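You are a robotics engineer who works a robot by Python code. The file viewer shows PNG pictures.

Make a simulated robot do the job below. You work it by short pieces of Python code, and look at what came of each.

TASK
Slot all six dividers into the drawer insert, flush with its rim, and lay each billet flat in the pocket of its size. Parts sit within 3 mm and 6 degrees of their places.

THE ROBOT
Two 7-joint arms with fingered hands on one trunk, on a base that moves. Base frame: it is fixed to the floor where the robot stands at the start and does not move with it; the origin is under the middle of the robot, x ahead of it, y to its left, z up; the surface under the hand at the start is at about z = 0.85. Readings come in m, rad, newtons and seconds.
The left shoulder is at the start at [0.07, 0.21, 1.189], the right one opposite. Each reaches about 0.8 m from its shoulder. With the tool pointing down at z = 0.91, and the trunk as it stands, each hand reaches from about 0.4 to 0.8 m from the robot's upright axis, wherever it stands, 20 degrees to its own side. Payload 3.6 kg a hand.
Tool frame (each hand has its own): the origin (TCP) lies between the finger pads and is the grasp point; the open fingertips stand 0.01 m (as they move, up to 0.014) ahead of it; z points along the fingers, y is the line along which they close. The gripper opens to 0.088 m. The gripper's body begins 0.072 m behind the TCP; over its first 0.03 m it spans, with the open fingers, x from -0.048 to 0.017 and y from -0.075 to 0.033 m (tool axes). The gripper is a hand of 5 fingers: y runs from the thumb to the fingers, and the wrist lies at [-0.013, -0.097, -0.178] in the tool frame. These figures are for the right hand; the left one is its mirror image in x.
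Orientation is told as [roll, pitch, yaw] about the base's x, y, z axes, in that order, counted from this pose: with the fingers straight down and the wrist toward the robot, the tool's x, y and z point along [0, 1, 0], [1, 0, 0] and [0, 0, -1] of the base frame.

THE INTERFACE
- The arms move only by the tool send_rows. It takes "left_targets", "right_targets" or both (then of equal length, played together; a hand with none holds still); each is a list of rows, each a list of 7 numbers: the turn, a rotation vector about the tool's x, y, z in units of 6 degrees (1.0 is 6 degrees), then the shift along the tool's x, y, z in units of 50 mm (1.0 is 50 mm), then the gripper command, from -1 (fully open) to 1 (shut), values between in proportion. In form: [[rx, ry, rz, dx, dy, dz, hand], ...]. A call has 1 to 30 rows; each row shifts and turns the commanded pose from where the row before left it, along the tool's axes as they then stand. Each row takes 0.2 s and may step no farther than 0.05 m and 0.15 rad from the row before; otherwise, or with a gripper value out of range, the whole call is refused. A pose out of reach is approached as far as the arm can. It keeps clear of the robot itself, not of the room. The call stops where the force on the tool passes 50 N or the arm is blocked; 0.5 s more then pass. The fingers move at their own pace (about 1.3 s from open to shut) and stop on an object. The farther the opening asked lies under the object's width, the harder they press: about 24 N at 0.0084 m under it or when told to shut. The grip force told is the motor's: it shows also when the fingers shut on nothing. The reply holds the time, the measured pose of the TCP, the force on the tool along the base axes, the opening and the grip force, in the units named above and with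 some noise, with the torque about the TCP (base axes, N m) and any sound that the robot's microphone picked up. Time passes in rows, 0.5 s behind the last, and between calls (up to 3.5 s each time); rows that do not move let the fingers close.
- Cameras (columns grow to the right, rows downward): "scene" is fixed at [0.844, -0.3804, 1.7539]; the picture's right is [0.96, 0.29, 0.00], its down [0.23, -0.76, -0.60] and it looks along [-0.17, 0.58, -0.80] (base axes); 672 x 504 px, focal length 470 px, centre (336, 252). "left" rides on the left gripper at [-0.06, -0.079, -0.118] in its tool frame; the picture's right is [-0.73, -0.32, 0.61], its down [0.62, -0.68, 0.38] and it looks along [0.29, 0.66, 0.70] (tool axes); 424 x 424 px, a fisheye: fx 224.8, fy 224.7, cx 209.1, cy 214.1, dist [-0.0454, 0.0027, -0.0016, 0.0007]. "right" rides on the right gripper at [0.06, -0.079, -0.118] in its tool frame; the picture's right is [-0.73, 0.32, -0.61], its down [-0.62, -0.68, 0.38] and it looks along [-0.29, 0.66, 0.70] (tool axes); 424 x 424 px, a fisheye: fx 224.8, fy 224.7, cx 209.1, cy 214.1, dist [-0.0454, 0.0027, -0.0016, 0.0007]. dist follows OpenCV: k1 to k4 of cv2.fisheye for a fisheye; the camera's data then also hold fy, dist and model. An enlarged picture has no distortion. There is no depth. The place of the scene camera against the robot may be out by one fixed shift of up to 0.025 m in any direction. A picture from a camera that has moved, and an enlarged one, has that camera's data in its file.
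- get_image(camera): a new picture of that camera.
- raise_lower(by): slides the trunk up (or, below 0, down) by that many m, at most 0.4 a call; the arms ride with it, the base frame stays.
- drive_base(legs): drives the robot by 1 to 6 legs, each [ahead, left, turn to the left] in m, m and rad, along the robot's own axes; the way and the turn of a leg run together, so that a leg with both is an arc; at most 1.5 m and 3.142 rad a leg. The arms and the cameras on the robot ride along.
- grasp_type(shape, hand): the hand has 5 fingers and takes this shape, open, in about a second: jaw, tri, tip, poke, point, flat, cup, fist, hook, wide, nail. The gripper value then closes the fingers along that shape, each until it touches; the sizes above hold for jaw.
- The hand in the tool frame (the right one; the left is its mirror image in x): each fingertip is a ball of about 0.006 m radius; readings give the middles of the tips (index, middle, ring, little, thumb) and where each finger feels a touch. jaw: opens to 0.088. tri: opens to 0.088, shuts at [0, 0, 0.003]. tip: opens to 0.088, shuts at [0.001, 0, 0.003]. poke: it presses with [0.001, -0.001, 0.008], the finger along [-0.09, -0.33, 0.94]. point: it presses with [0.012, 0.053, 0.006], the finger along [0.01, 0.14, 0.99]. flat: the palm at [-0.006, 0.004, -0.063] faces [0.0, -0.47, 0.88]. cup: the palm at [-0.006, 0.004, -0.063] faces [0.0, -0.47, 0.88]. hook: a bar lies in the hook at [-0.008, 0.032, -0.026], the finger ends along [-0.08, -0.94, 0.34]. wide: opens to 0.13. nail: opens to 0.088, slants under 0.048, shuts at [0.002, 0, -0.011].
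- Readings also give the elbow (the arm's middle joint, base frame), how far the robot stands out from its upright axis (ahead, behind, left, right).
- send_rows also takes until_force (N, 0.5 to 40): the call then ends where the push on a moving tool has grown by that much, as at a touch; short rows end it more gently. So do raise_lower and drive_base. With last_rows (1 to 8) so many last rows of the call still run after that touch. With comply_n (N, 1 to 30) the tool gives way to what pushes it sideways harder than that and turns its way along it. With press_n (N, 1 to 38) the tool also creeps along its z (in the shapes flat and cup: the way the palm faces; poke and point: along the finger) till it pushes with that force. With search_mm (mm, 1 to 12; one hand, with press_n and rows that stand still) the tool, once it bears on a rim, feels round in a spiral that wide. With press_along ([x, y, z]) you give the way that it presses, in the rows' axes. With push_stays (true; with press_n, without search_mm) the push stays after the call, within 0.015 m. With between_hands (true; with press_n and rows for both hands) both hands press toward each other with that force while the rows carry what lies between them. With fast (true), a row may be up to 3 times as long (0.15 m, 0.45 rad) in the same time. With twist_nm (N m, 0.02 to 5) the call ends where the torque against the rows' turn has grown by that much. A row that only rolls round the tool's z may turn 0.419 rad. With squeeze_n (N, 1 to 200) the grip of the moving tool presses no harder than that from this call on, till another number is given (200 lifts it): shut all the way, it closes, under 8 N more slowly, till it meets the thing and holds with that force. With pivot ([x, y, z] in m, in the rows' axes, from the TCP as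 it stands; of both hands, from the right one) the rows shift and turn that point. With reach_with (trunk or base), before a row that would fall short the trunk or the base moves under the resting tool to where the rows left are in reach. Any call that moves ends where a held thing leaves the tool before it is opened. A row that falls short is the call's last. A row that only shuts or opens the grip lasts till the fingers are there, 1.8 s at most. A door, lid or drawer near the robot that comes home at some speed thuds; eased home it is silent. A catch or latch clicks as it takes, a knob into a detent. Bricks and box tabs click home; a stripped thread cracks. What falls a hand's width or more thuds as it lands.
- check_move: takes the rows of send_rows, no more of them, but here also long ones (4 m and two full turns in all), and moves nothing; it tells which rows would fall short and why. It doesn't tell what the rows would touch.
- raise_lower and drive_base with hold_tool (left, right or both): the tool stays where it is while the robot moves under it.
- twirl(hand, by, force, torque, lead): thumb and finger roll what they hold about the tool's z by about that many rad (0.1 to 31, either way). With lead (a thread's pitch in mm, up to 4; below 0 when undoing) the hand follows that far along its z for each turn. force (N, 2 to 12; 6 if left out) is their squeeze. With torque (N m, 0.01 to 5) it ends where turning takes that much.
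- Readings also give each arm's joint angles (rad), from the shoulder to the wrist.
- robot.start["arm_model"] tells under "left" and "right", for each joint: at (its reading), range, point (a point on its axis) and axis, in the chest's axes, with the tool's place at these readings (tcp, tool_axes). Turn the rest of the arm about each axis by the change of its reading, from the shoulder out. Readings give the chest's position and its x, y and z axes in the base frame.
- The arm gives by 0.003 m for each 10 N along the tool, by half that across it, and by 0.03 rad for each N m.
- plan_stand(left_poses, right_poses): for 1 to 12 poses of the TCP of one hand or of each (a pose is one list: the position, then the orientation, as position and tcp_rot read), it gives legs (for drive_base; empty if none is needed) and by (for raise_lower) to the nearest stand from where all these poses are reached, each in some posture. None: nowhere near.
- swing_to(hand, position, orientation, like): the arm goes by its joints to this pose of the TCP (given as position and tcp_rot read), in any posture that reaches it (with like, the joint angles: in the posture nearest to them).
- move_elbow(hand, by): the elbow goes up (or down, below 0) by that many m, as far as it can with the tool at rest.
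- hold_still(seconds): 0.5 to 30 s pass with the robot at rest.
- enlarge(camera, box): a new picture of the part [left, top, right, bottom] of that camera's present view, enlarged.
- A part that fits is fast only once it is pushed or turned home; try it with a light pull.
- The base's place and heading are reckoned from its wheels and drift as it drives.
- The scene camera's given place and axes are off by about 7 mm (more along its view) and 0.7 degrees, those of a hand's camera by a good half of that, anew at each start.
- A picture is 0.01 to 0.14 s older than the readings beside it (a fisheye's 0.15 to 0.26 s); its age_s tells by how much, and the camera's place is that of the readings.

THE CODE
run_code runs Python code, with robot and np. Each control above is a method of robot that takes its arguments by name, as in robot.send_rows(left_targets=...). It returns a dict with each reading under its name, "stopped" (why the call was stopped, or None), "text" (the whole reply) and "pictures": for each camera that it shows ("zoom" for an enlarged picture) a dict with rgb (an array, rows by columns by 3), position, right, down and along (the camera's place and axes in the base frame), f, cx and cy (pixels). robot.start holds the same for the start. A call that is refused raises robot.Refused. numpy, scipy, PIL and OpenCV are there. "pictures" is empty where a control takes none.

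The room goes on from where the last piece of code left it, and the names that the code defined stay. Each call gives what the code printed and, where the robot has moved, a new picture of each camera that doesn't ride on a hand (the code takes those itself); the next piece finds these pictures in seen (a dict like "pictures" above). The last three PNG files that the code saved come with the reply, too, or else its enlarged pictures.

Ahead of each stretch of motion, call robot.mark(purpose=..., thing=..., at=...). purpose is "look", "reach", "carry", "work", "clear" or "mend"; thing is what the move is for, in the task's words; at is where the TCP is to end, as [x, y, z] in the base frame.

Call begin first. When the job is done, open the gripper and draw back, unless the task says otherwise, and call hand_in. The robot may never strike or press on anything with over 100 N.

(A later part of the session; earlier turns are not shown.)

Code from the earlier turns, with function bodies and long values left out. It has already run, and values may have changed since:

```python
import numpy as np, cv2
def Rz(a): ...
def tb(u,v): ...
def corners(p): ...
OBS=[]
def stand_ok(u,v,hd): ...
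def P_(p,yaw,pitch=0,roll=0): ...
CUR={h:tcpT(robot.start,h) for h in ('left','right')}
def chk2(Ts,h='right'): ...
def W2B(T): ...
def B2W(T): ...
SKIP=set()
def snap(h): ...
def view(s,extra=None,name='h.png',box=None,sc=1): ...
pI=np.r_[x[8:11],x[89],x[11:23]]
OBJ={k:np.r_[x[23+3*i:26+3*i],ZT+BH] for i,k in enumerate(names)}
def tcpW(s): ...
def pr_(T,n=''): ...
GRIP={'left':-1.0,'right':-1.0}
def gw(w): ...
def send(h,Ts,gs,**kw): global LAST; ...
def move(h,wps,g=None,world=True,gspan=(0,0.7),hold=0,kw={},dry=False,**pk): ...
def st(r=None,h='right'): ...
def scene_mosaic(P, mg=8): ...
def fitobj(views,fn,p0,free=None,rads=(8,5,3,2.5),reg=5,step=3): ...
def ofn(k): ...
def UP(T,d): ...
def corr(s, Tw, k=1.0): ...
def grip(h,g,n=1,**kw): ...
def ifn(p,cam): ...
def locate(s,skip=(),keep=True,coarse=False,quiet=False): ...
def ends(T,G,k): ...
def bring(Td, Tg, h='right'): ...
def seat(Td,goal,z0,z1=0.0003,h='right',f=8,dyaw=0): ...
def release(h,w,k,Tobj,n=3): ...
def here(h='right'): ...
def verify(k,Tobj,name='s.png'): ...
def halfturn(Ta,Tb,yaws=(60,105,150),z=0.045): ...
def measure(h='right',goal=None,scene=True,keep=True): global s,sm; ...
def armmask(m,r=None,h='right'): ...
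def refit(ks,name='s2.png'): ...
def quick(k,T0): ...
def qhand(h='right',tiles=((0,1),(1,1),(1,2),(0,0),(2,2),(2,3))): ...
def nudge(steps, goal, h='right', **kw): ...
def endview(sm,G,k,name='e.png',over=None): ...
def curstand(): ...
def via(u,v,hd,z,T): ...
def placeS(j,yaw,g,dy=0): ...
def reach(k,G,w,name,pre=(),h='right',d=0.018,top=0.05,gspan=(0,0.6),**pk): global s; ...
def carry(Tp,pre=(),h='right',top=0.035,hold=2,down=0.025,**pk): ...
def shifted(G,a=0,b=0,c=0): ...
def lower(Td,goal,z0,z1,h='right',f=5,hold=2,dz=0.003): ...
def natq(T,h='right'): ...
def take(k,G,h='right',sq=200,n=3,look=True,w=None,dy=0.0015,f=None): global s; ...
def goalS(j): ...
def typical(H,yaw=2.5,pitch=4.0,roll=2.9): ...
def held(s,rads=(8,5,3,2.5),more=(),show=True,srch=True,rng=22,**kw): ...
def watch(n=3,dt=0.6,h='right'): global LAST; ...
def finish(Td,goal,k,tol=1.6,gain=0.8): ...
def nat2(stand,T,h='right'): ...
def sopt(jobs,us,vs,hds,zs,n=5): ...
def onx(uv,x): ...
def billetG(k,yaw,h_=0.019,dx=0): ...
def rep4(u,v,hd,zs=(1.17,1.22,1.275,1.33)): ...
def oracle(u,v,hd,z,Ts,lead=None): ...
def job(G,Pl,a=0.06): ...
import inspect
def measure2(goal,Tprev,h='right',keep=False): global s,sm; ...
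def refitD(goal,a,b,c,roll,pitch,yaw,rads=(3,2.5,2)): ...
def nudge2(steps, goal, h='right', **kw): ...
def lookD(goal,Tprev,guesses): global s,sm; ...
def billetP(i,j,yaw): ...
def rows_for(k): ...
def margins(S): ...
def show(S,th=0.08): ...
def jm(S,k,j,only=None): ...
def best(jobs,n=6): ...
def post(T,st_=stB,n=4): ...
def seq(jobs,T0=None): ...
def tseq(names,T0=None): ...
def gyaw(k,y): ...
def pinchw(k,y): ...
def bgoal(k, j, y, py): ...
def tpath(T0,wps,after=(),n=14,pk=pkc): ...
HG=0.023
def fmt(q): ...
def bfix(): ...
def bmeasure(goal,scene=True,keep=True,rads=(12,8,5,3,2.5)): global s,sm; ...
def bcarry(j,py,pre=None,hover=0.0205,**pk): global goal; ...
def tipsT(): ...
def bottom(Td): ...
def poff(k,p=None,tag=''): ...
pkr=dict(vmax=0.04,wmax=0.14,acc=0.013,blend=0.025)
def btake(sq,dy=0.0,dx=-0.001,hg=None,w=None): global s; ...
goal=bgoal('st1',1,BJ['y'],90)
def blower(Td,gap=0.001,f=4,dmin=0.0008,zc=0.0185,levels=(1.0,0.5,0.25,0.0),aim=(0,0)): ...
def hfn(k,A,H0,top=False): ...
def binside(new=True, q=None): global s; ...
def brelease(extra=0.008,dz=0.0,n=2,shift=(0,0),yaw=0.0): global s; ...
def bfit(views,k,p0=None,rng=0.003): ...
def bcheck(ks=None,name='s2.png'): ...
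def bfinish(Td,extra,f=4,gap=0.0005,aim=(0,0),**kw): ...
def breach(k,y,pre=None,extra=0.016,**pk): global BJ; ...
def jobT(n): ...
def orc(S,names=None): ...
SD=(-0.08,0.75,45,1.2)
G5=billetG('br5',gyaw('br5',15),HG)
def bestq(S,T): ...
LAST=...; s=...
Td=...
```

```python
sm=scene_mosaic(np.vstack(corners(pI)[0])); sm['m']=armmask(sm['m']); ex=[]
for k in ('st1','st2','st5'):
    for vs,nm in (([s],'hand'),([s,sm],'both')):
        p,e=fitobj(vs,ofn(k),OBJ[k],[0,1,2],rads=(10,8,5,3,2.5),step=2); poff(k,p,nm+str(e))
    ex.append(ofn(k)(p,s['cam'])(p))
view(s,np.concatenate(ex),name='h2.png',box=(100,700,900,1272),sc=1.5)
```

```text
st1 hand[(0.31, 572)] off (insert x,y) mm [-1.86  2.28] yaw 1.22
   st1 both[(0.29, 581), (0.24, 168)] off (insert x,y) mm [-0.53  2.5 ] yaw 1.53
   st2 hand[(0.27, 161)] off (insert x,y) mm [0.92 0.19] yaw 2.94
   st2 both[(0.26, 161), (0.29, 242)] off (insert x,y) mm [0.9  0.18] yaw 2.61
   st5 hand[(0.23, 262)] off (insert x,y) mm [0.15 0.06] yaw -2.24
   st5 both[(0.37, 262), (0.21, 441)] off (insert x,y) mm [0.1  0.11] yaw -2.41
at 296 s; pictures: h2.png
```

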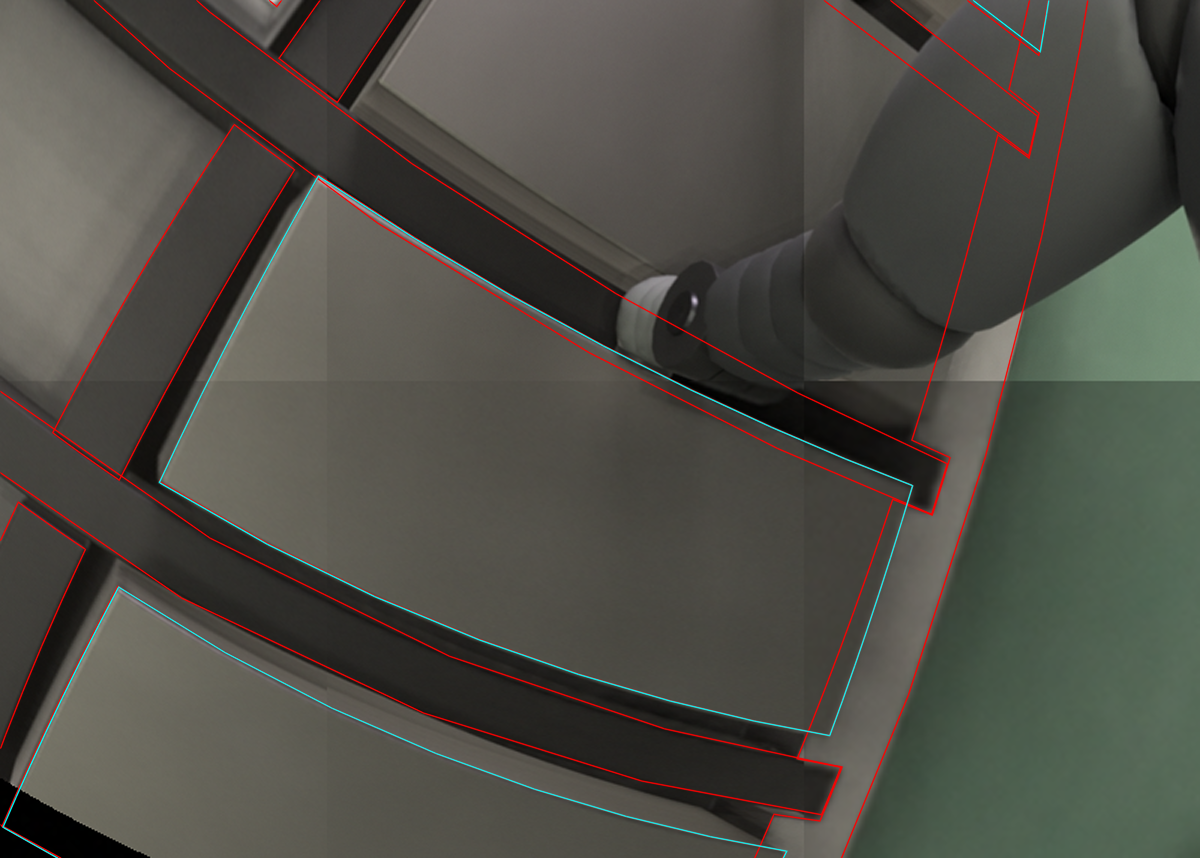

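```python
T=here(); T[:2,3]+=Rz(pI[2])[:2,:2]@[0,-0.002]
robot.mark(purpose='mend',thing='steel billet',at=W2B(T)[:3,3].tolist())
r=send('right',[W2B(T)]*2,[gw(BJ['w']+0.005)]*2); st(r); print(tipsT().tolist())
s=snap('right'); locate(s,keep=False)
sm=scene_mosaic(np.vstack(corners(pI)[0])); sm['m']=armmask(sm['m']); ex=[]
for k in ('st1','st2','st4'):
    p,e=bfit([s,sm],k); poff(k,p,str(e)); ex.append(ofn(k)(p,s['cam'])(p))
view(s,np.concatenate(ex),name='h2.png',box=(100,450,900,1272),sc=1.5)
```

```text
t=297.3 W [0.8111 0.0536 0.8819] [ 2.51  0.27 92.44] err [-0.5  0.7 -0. ] [-0.06  0.01  0.06] F [0.4, -0.8, 3.0] M [0.03, 0.0, -0.01] open 0.0674 0.0 q [ 1.13  1.6  -1.66  1.6   2.32 -0.75 -1.31]
    right_touch: [-, [-0.0069, 0.0487, 0.0018], -, -, [0.0045, -0.0457, 0.0035]]
    right joints allow a turn about the tool's z of: [0.349, -0.873]
[[0.0071, 0.0377, 0.003], [-0.007, 0.0407, 0.005], [0.0014, -0.0394, 0.0032]]
locate err 0.58 inl 1442 / 2451 dTCP mm [-0.5 -0.6  2. ] deg [-0.1  -0.04  0.07]
   st1 [(0.3, 575), (0.93, 157)] off (insert x,y) mm [-0.65  1.02] yaw 1.67
   st2 [(0.43, 160), (0.26, 247)] off (insert x,y) mm [0.85 1.69] yaw 2.52
   st4 [(0.19, 302), (None, 0)] off (insert x,y) mm [-1.83 -0.52] yaw -0.53
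at 297 s; pictures: scene, h2.png
```

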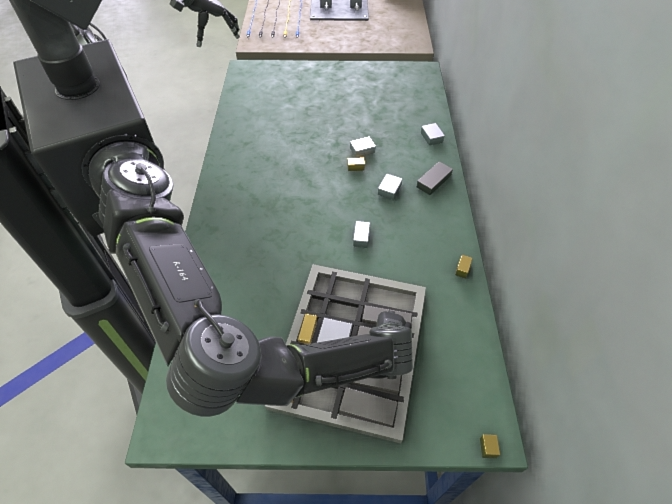

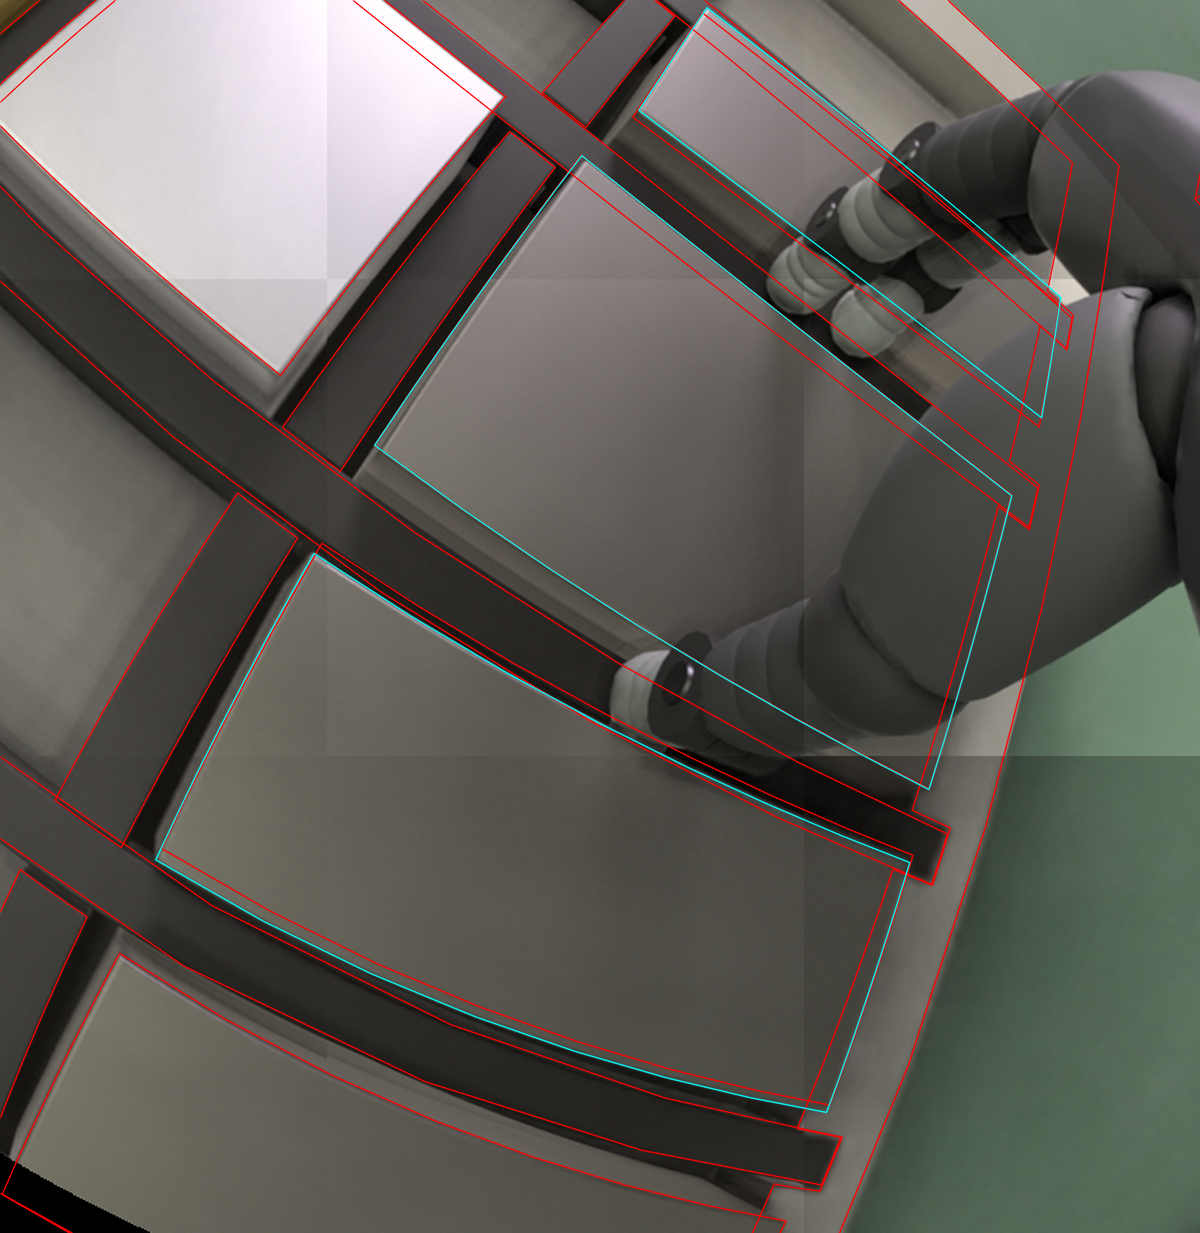

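```python
G=billetG('al3',gyaw('al3',-8),HG); P3=jobT('al3>0')
t=tpath(here(),[UP(here(),0.05),UP(G,0.05),UP(G,0.018)],P3[1:]+[UP(P3[-1],0.05),UP(G5,0.05),G5,UP(G5,0.06)],pk=pkr); print(t)
if t[2].startswith('every'):
    robot.mark(purpose='clear',thing='steel billet',at=W2B(UP(here(),0.045))[:3,3].tolist())
    GRIP['right']=gw(BJ['w']+0.0018)
    ok=breach('al3',-8,extra=0.0173)
    if ok: smI=bcheck()
```

```text
(18, 15, 'every row is in reach')
t=301.9 W [0.726  0.513  0.8908] [-0.27 -0.01 -8.4 ] err [-1.9  2.1 -0.2] [-0.26  0.03 -0.19] F [0.6, -0.1, -0.2] M [-0.02, 0.05, -0.01] open 0.0595 0.1 q [ 1.5   0.01 -2.06  0.87  1.18 -1.34  1.96]
    right joints allow a turn about the tool's z of: [0.349, -1.396]
   tips [[0.0069, 0.0367, 0.0032], [-0.0074, 0.037, 0.0032], [-0.0208, -0.0062, -0.0461], [-0.0309, -0.0076, -0.0521], [0.0003, -0.0361, 0.0018]]
locate err 0.52 inl 422 / 693 dTCP mm [0.2 3.2 1.2] deg [ 0.22 -0.05 -0.03]
cam [0.7263 0.5162 0.8921] [-0.05 -0.02 -8.44]
goal [0.7279 0.5109 0.873 ] [ 0.    0.   -8.21]
object moved [ 0.07  0.1  -0.24  0.  ] [(0.27, 247)]
insert shift [-0.09  0.07 -0.    0.  ] [(0.13, 2073)]
   st1 [(0.21, 424)] off (insert x,y) mm [-0.63  0.48] yaw 2.19
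   st2 [(0.19, 352)] off (insert x,y) mm [0.74 2.16] yaw 1.88
   st4 [(0.16, 436)] off (insert x,y) mm [-0.78 -0.48] yaw -0.4
   st5 [(0.15, 442)] off (insert x,y) mm [-0.06  0.11] yaw -2.44
   al4 [(0.24, 313)] off (insert x,y) mm [-0.83 -0.21] yaw -0.12
   br2 [(0.51, 198)] off (insert x,y) mm [ 0.54 -0.16] yaw 2.17
   br4 [(0.33, 203)] off (insert x,y) mm [0.93 0.3 ] yaw 3.47
at 302 s; pictures: scene, h.png, s2.png
```

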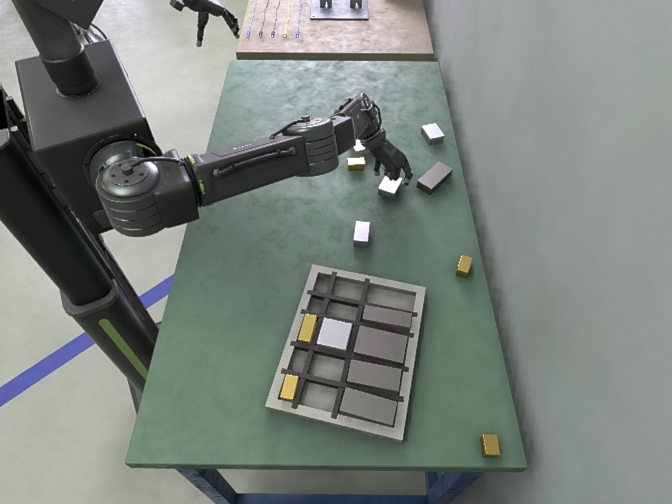

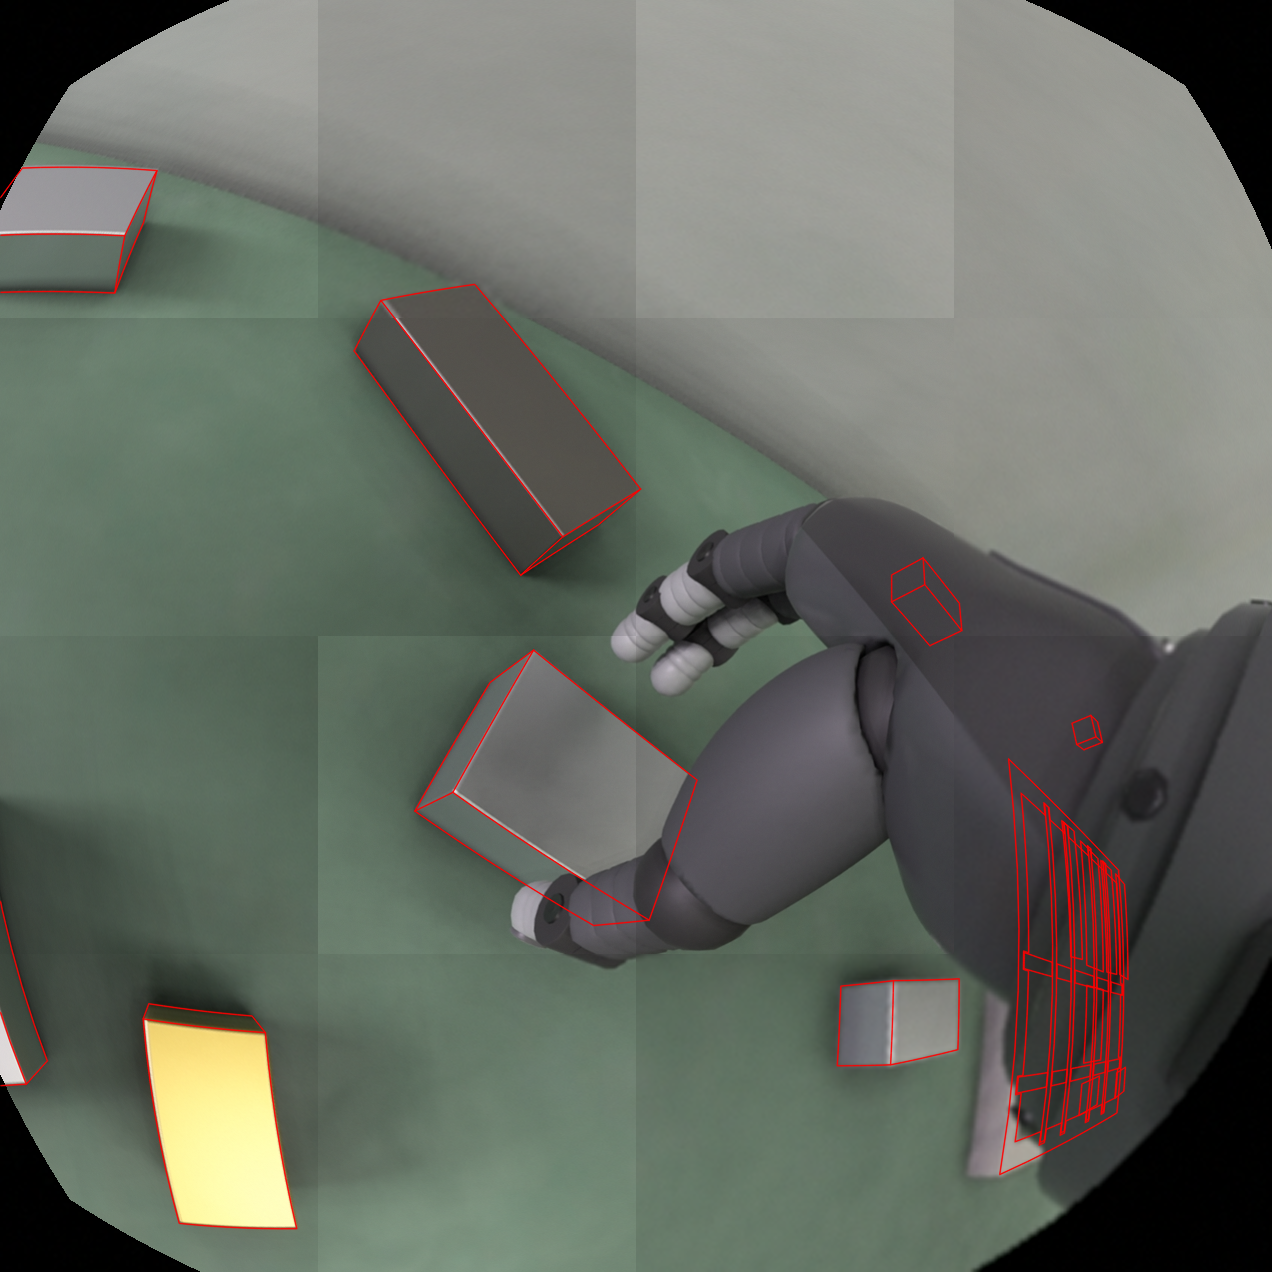

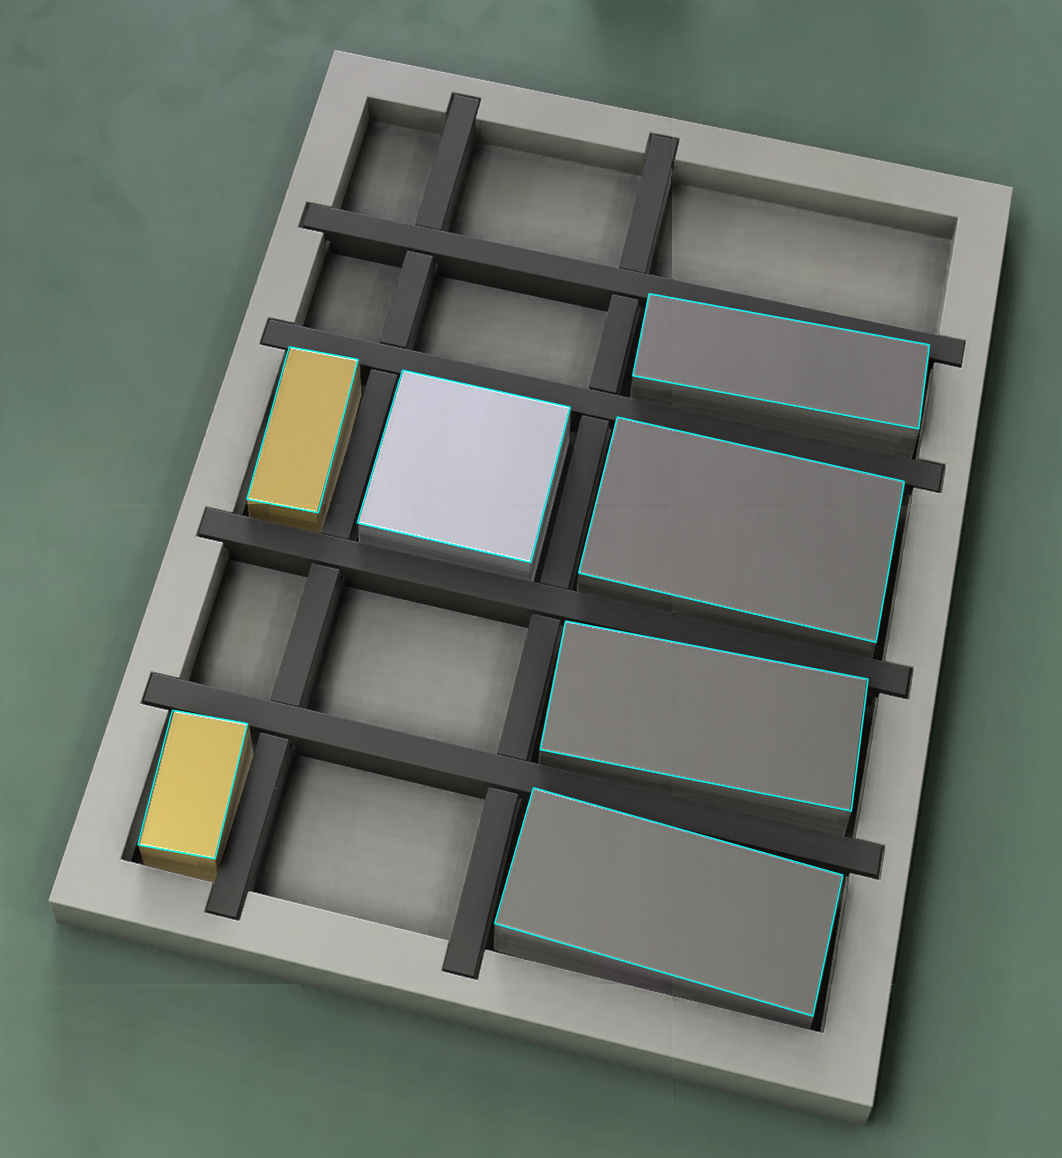

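```python
Gc=corr(s,G); Pl=billetP(1,0,90)
t=tpath(Gc,[UP(Gc,0.06),UP(Pl,0.055),UP(Pl,0.018)],[Pl,UP(Pl,0.05),UP(G5,0.05),G5,UP(G5,0.06)],n=20); print(t)
if t[2].startswith('every'):
    ok=btake(10,dx=-0.0003,hg=0.0235)
    if ok and bcarry(0,90): Td=bmeasure(goal,scene=False); b=bottom(Td)
```

```text
(23, 21, 'every row is in reach')
t=303.7 W [0.7296 0.5044 0.8715] [-0.27 -0.01 -8.29] err [-0.  -0.9 -0.9] [-0.31  0.02 -0.07] F [-0.6, -0.7, 0.2] M [0.01, 0.03, -0.03] open 0.0595 0.1 q [ 1.46  0.02 -2.07  0.87  1.16 -1.31  1.98]
    right joints allow a turn about the tool's z of: [0.349, -1.396]
t=305.4 W [0.7296 0.5047 0.8719] [-0.27 -0.01 -8.29] err [-0.  -0.6 -0.5] [-0.31  0.02 -0.07] F [0.0, 0.3, 1.3] M [0.0, 0.01, -0.02] open 0.0396 9.9 q [ 1.46  0.02 -2.07  0.87  1.16 -1.31  1.98]
    right_touch: [[0.0063, 0.0223, 0.0032], [-0.0071, 0.0219, 0.0027], -, -, [0.0005, -0.0228, 0.0023]]
    right joints allow a turn about the tool's z of: [0.349, -1.396]
   tips [[0.0066, 0.0249, 0.0023], [-0.0069, 0.0259, 0.0023], [-0.0209, -0.006, -0.0511], [-0.03, -0.0075, -0.0551], [0.0004, -0.0271, 0.002]]
locate err 0.31 inl 339 / 468 dTCP mm [0.  4.5 0.1] deg [ 0.29  0.35 -0.09]
cam [0.7296 0.5092 0.872 ] [-0.03  0.38 -8.38]
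goal [0.728  0.5107 0.8735] [ 0.    0.   -8.45]
on table [(0.15, 321)] moved [ 1.83 -0.57  0.22  0.  ] in hand [ 1.2  0.  -2.7] | free fit [(0.12, 322)] rot [-0.1 -0.1 -0. ] mm [-0.  0.  0.]
rows 23
t=311.5 W [ 0.7239 -0.083   0.8978] [-0.01  0.38 92.55] err [ 0.4 -0.9  0.2] [-0.    0.02 -0.33] F [0.5, -0.6, -1.0] M [-0.01, 0.03, -0.01] open 0.039 9.9 q [ 1.72  2.17 -2.09  1.84  2.06 -1.01 -1.42]
    right_touch: [[0.0074, 0.022, 0.0029], [-0.008, 0.0215, 0.0034], -, -, [0.0003, -0.0232, 0.0016]]
    right joints allow a turn about the tool's z of: [0.698, -1.047]
locate err 0.44 inl 1069 / 1684 dTCP mm [-1.  -1.7  0.7] deg [-0.01 -0.17  0.04]
  5dof [(0.12, 212)] rot [ 1.  -0.6  0.6] mm [-0.2  0.   2.6]
  6dof [(0.09, 322)] rot [ 0.9 -0.7  0.6] mm [ 0.1 -0.7  1. ]
hand cam mm [ 0.62  2.71 19.34] deg [ 0.95  0.8  -0.9 ]
cam [ 0.7229 -0.0847  0.8985] [-0.18  0.4  92.59]
   bottom (insert x,y) mm [-0.28 -3.13] height 19.4 tips over rim 17.9
at 312 s; pictures: scene, h.png
```

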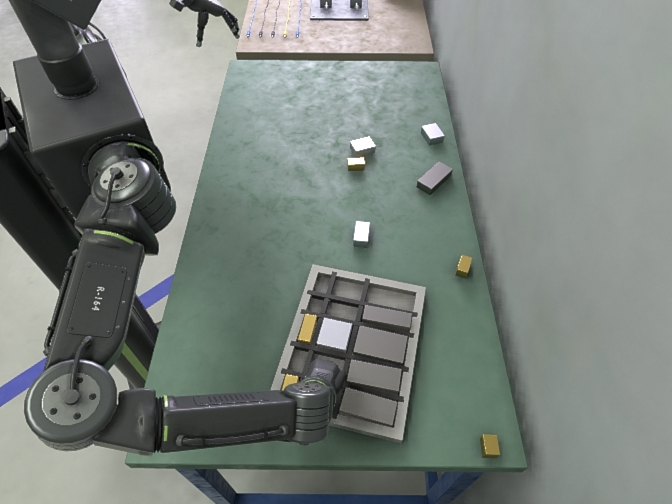

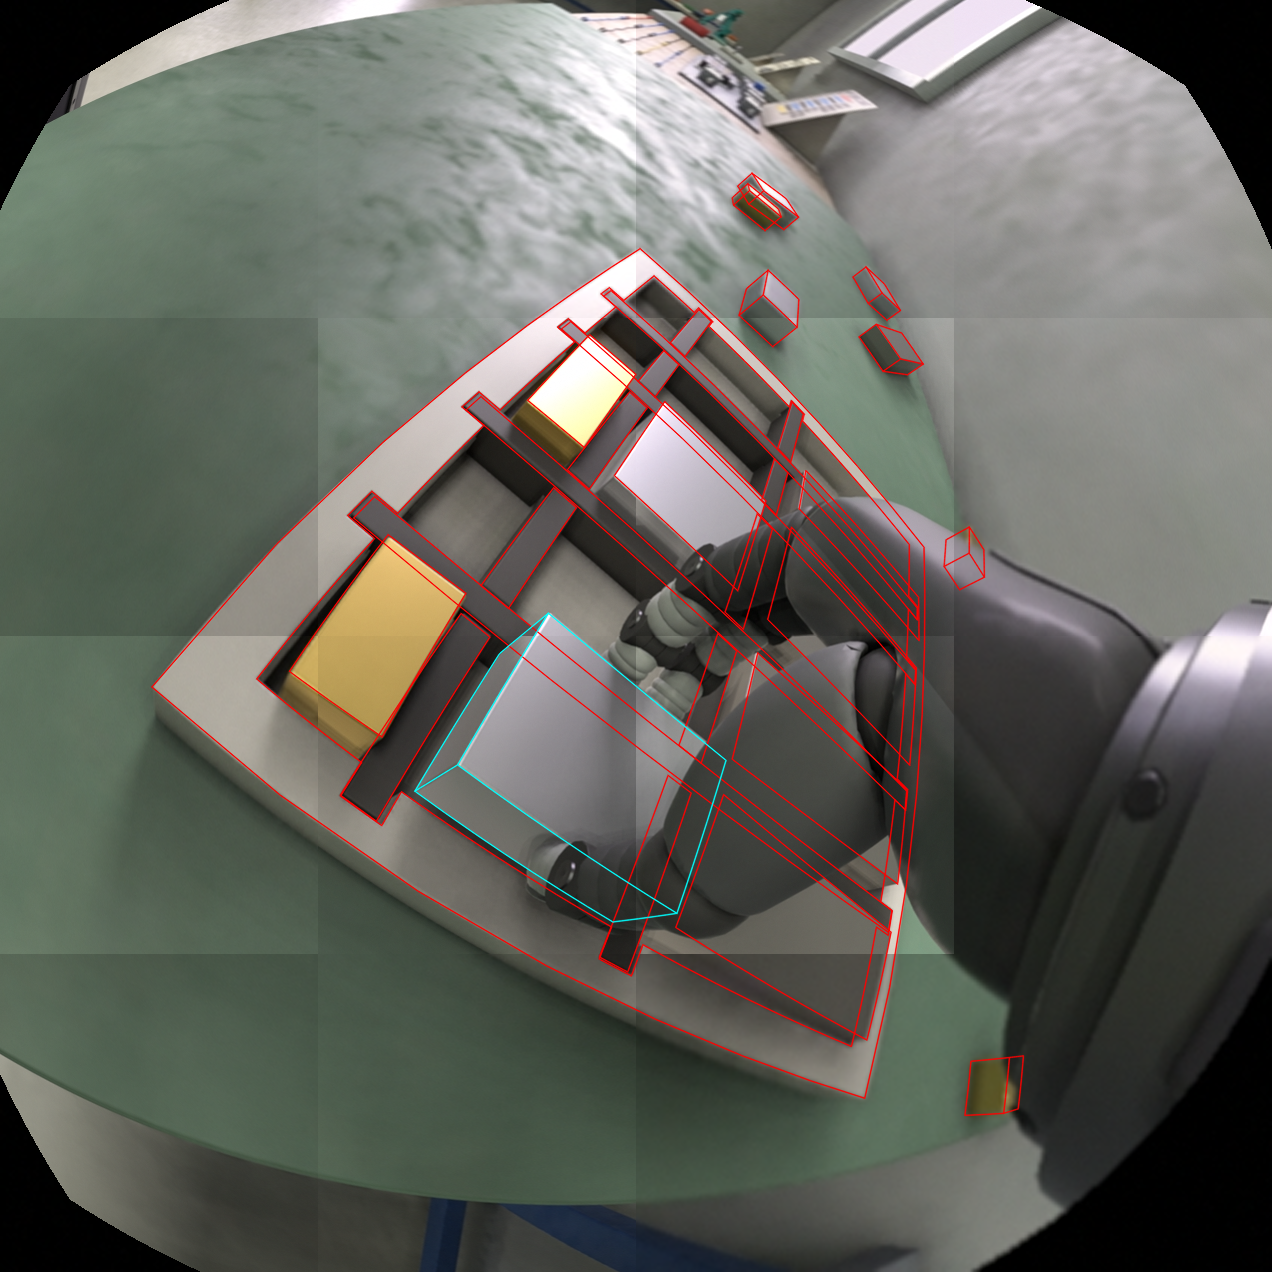

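```python
src=inspect.getsource(bmeasure).replace('0.6*q5+0.4*q6','0.35*q5+0.65*q6'); exec(src)
ok=bfinish(Td,0.004,f=4,gap=0.001,aim=(0,0.0004))
```

```text
level 1.0 drop mm 3.2
t=312.9 W [ 0.7252 -0.0808  0.8817] [ 0.68 -0.53 93.58] err [ 1.2 -1.9  0.3] [-0.04 -0.09 -0.2 ] F [0.6, 0.4, -1.4] M [0.03, 0.02, -0.03] open 0.039 9.7 q [ 1.74  2.14 -2.16  1.8   2.09 -0.99 -1.48]
    right_touch: [[0.0077, 0.0223, 0.0033], [-0.0073, 0.0221, 0.0029], -, -, [-0.0001, -0.0231, 0.0014]]
    right joints allow a turn about the tool's z of: [0.698, -1.047]
locate err 0.44 inl 1017 / 1619 dTCP mm [-1.5 -0.2  2. ] deg [-0.05 -0.    0.02]
 unchanged:   bottom (insert x,y) mm [0.26 0.88] height 4.5 tips over rim 3.3
  top fit [(0.08, 147)] rot [ 0.9 -0.4 -0.2] mm [-0.1 -0.3  1.7]
   mm [-0.31 -0.89  4.88] deg [ 0.07 -0.35  0.88]
   bottom (insert x,y) mm [0.16 0.86] height 4.9 tips over rim 3.3
   bottom (insert x,y) mm [0.26 0.88] height 4.5 tips over rim 3.3
t=314.6 W [ 0.7256 -0.0808  0.8812] [ 0.68 -0.36 93.64] err [ 1.6 -1.9 -0.2] [-0.21 -0.1  -0.14] F [-0.1, 0.0, 0.6] M [0.0, -0.01, -0.02] open 0.0484 0.0 q [ 1.75  2.13 -2.16  1.79  2.09 -0.99 -1.48]
    right joints allow a turn about the tool's z of: [0.698, -1.047]
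   tips [[0.0089, 0.03, 0.0028], [-0.0074, 0.0298, 0.0024], [0.0, -0.0316, 0.0034]]
locate err 0.42 inl 1082 / 1683 dTCP mm [-1.7 -0.2  0.9] deg [ 0.11 -0.07  0.02]
   al3 [(0.08, 149)] off (insert x,y) mm [1.04 0.02] yaw 1.21
at 315 s; pictures: scene, h2.png
```

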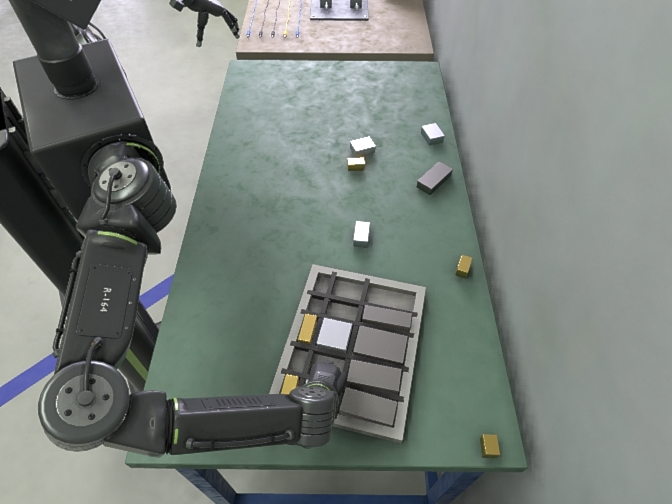

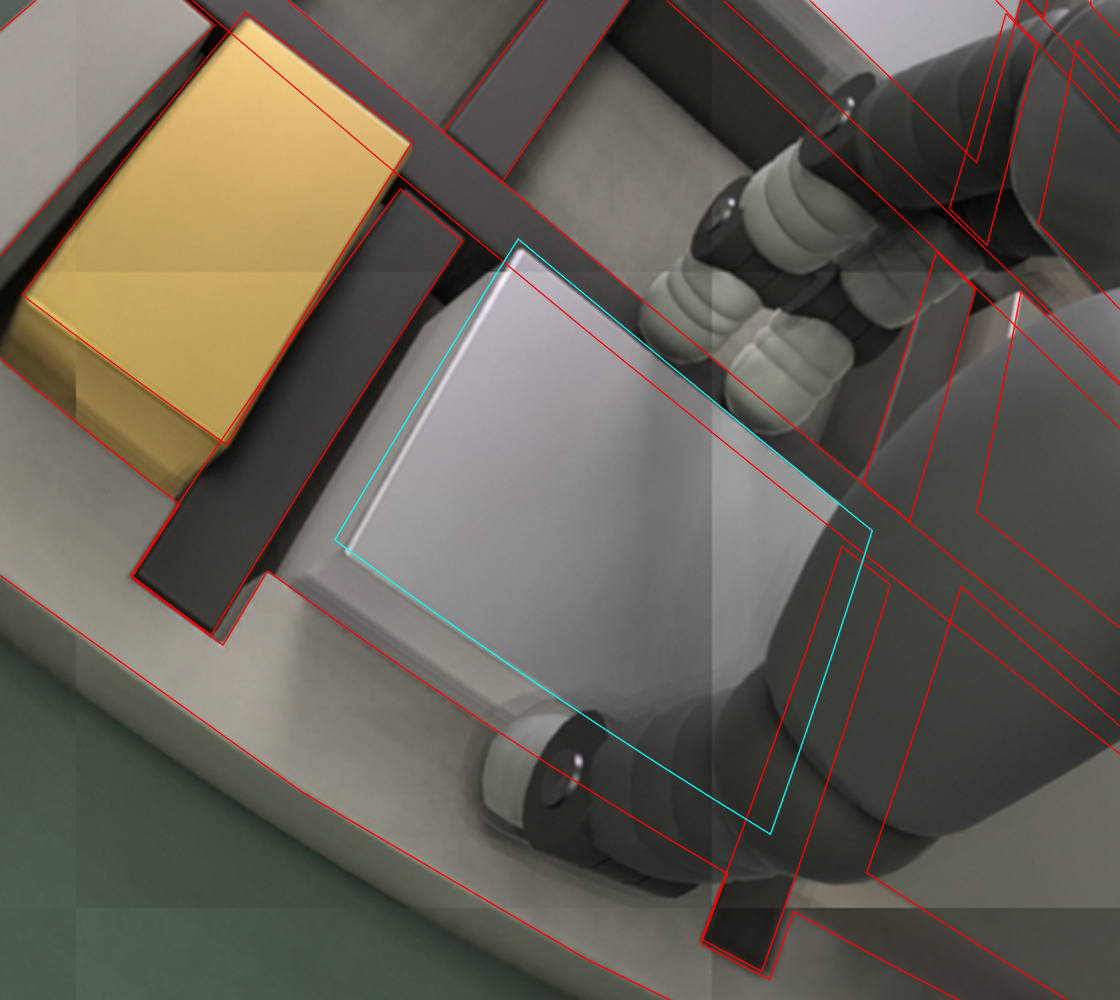

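```python
Tm=P_(np.r_[tb(0.46,0.03),0.945],10)
for S in (SD[:3]+(1.22,),(-0.06,0.76,38,1.22),(-0.06,0.78,38,1.22),(-0.07,0.77,42,1.22)):
    lead=[W2B(T) for T in (UP(here(),0.05),UP(G5,0.05),G5,UP(G5,0.06),Tm)]
    Pl=billetP(0,3,0); print(S,stand_ok(*S[:3]),oracle(*S,[UP(Pl,0.05),Pl,UP(Pl,0.05)]+jobT('br3>1')+[UP(jobT('br3>1')[-1],0.05)]+jobT('al1>1'),lead=lead))
robot.mark(purpose='clear',thing='aluminium billet',at=W2B(UP(here(),0.045))[:3,3].tolist())
ok=breach('br5',15,extra=0.016)
if ok: smI=bcheck()
```

```text
(-0.08, 0.75, 45, 1.22) True ok
(-0.06, 0.76, 38, 1.22) True ok
(-0.06, 0.78, 38, 1.22) True ok
(-0.07, 0.77, 42, 1.22) True ok
t=318.9 W [ 1.0479 -0.0799  0.8895] [-0.21  0.04 15.03] err [ 0.9 -0.9 -1.5] [-0.22 -0.01  0.01] F [-0.2, 0.4, 0.3] M [-0.02, 0.04, 0.01] open 0.041 0.0 q [ 1.39  1.27 -2.07  0.7   2.3  -0.48 -0.32]
    right joints allow a turn about the tool's z of: [0.0, 0.0]
   tips [[0.007, 0.0254, 0.0025], [-0.0076, 0.0258, 0.0042], [-0.0215, -0.0064, -0.047], [-0.0302, -0.0055, -0.0515], [-0.0004, -0.0271, 0.0028]]
locate err 0.08 inl 94 / 98 dTCP mm [2.1 0.1 1. ] deg [0.56 0.26 0.36]
cam [ 1.05   -0.0798  0.8905] [ 0.4   0.14 15.4 ]
goal [ 1.0469 -0.079   0.873 ] [ 0.    0.   15.03]
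object moved [-0.   -0.    0.01  0.  ] [(0.09, 162)]
insert shift [-0.11  0.06 -0.    0.  ] [(0.13, 1520)]
   st1 [(None, 0)] off (insert x,y) mm [-3. -3.] yaw 0.0
   st2 [(0.14, 352)] off (insert x,y) mm [0.73 2.2 ] yaw 1.84
   st4 [(0.06, 219)] off (insert x,y) mm [-0.53 -0.44] yaw -0.47
   st5 [(0.1, 219)] off (insert x,y) mm [-0.07  0.1 ] yaw -2.41
   al3 [(0.23, 205)] off (insert x,y) mm [0.96 0.01] yaw 1.01
   al4 [(0.03, 94)] off (insert x,y) mm [ 3.74 -0.18] yaw -0.24
   br2 [(None, 0)] off (insert x,y) mm [-3. -3.] yaw 0.0
   br4 [(0.32, 203)] off (insert x,y) mm [0.91 0.3 ] yaw 3.52
at 319 s; pictures: scene, h.png, s2.png
```

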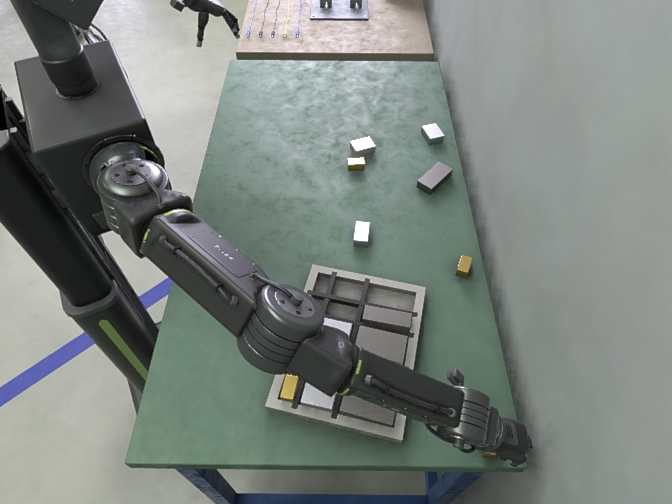

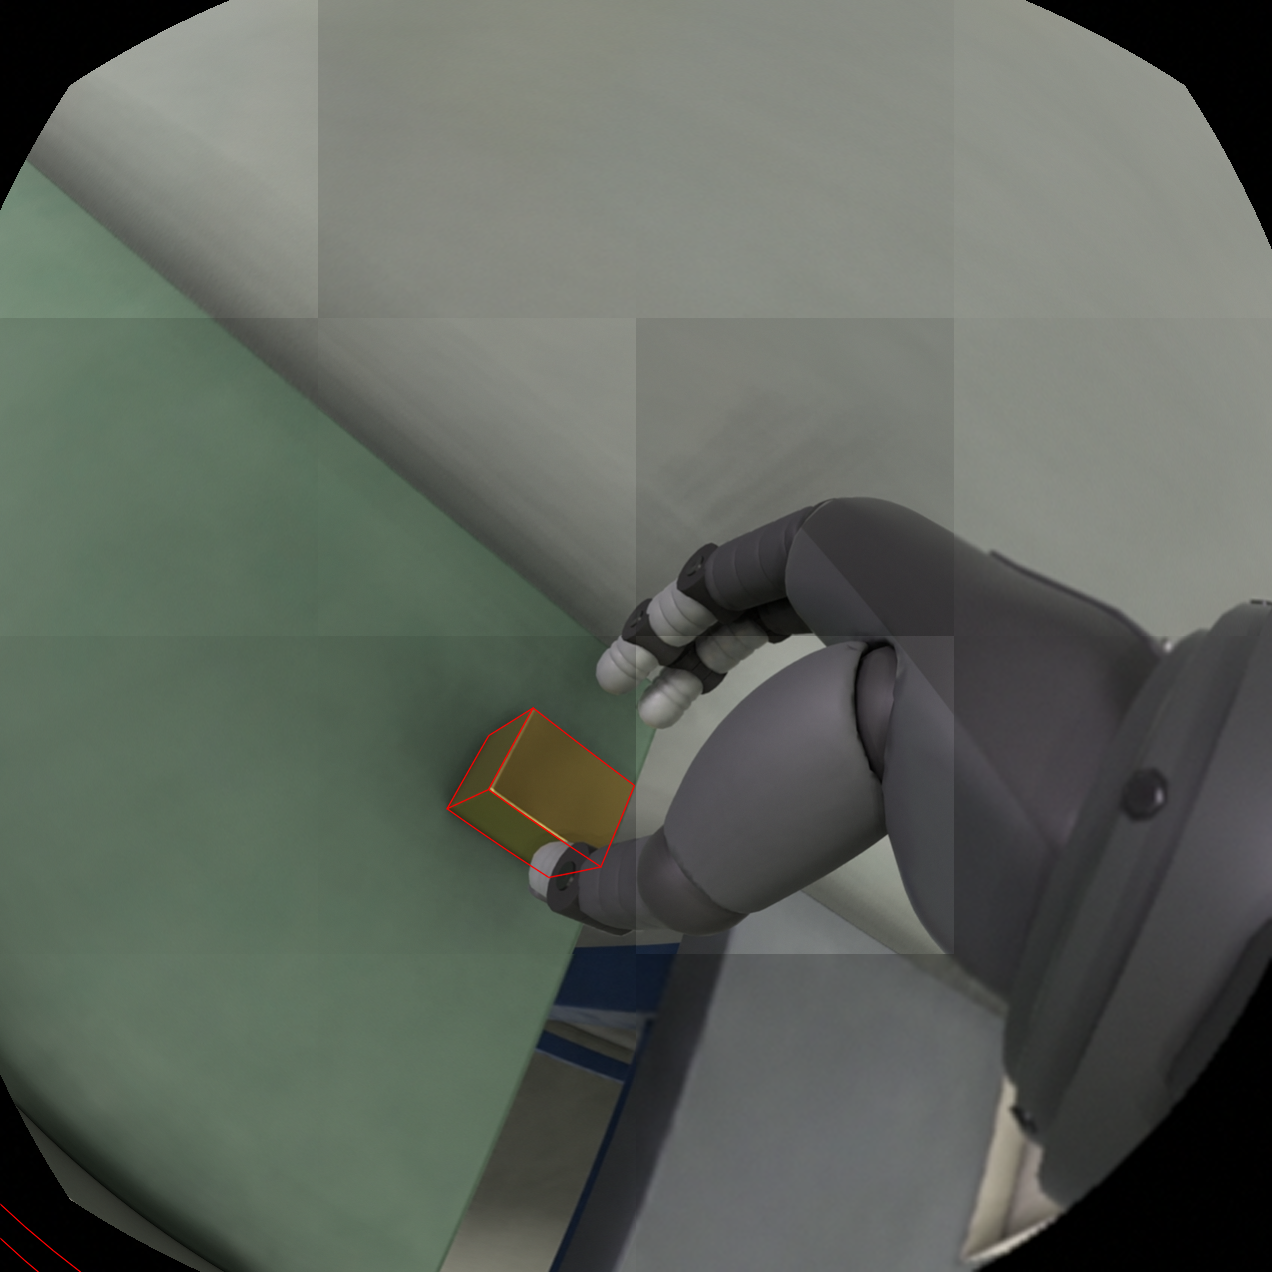

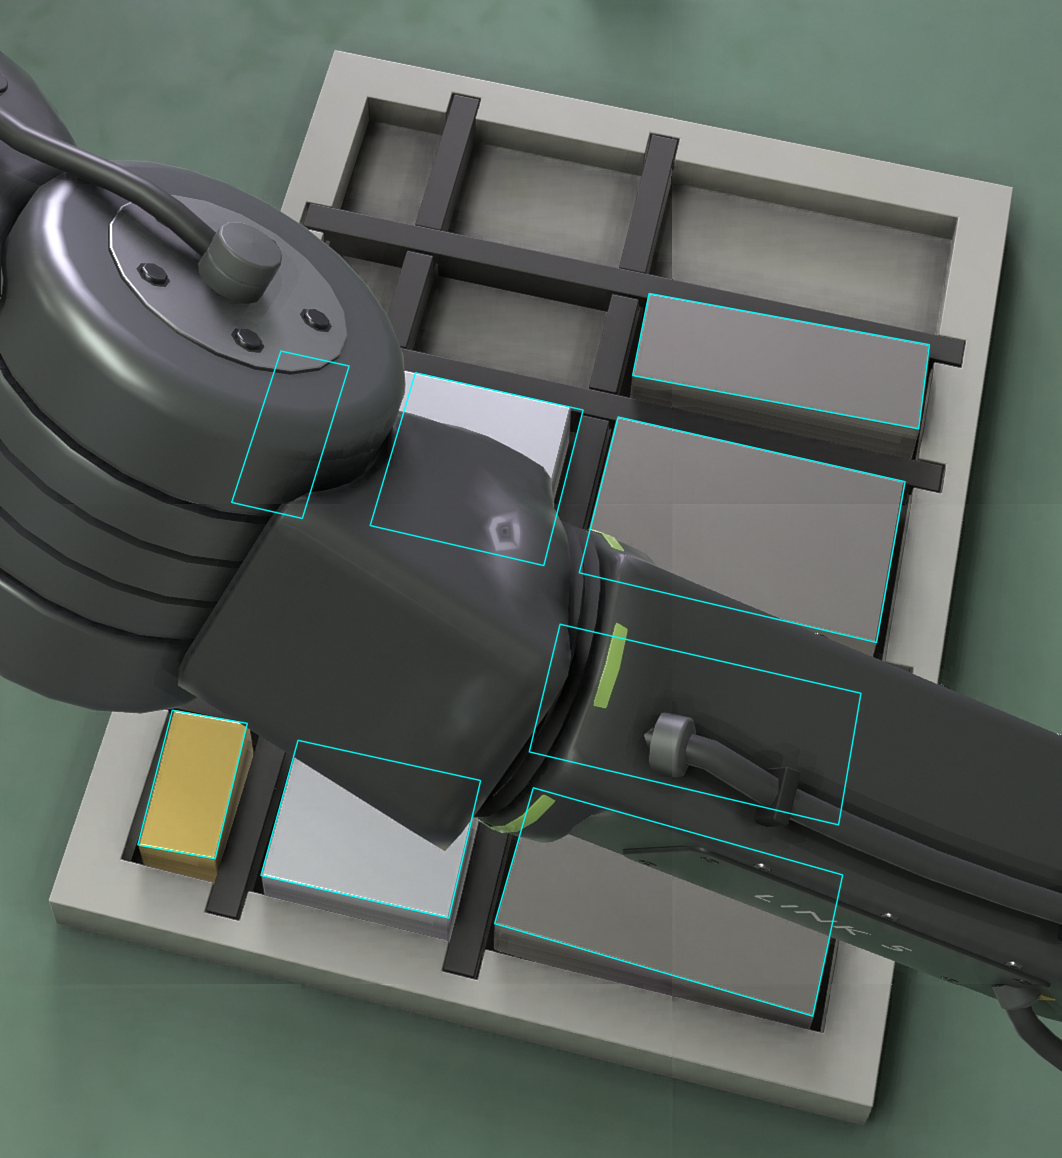

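```python
OBS.pop()
def touchy():
    t=LAST.get('right_touch'); 
    if isinstance(t,str): t=eval(t.replace(' -,',' None,').replace('[-,','[None,').replace(' -]',' None]'))
    f=[x[1] for x in t[:2] if x is not None and not isinstance(x,str)]; return (np.mean(f)+t[4][1])/2+0.00055
k='br5'; G=billetG(k,gyaw(k,15),0.0235,-0.0005); BJ['G']=G
A=tcpW(s); C=B2W(CUR['right']); Gc=G.copy(); Gc[:3,3]+=C[:3,3]-A[:3,3]
t=chk2([W2B(Gc)]); print(t)
if t.startswith('every'):
    move('right',[Gc],vmax=0.008,acc=0.005); grip('right',1.0,n=2,squeeze_n=10); print(repr(LAST.get('right_touch')))
    s=snap('right'); locate(s,keep=False); SKIP.add(k); pr_(tcpW(s),'cam'); pr_(G,'goal'); bfix(); print('touch y',touchy())
    fn,pose=hfn(k,tcpW(s),BJ['H0']); view(s,fn(np.zeros(6),s['cam'])(np.zeros(6)))
```

```text
every row is in reach
t=319.9 W [ 1.0449 -0.0803  0.8723] [-0.21  0.04 14.92] err [ 0.9 -1.7 -1.7] [-0.22 -0.01 -0.11] F [0.7, -0.2, 0.0] M [-0.01, 0.01, -0.02] open 0.041 0.0 q [ 1.31  1.25 -2.03  0.67  2.36 -0.46 -0.37]
    right joints allow a turn about the tool's z of: [0.0, 0.0]
t=321.9 W [ 1.0452 -0.0799  0.872 ] [-0.16  0.04 15.03] err [ 1.2 -1.3 -2. ] [-0.16  0.    0.01] F [-0.3, 0.4, 1.7] M [-0.01, 0.01, -0.02] open 0.0182 10.3 q [ 1.3   1.25 -2.03  0.66  2.37 -0.46 -0.38]
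    right_touch: [[0.0067, 0.0117, 0.0048], [-0.0068, 0.0107, 0.0042], -, -, [-0.0004, -0.0135, 0.0027]]
    right joints allow a turn about the tool's z of: [0.0, 0.0]
   tips [[0.0069, 0.0148, 0.0045], [-0.0073, 0.0147, 0.0043], [-0.0211, -0.0059, -0.0523], [-0.0294, -0.0063, -0.0571], [0.0004, -0.0176, 0.0016]]
[[0.0067, 0.0117, 0.0048], [-0.0068, 0.0107, 0.0042], None, None, [-0.0004, -0.0135, 0.0027]]
locate err 0.11 inl 63 / 67 dTCP mm [4.1 0.5 0.5] deg [-0.63 -1.01  0.91]
cam [ 1.0492 -0.0795  0.8725] [-1.04 -0.76 15.95]
goal [ 1.047  -0.0794  0.8735] [ 0.    0.   15.03]
on table [(0.09, 168)] moved [-0.    0.   -0.02  0.  ] in hand [ 1.1 -2.1 -2.2] | free fit [(0.09, 168)] rot [ 0. -0. -0.] mm [-0.  0.  0.]
touch y -0.0006
at 322 s; pictures: scene, h.png
```

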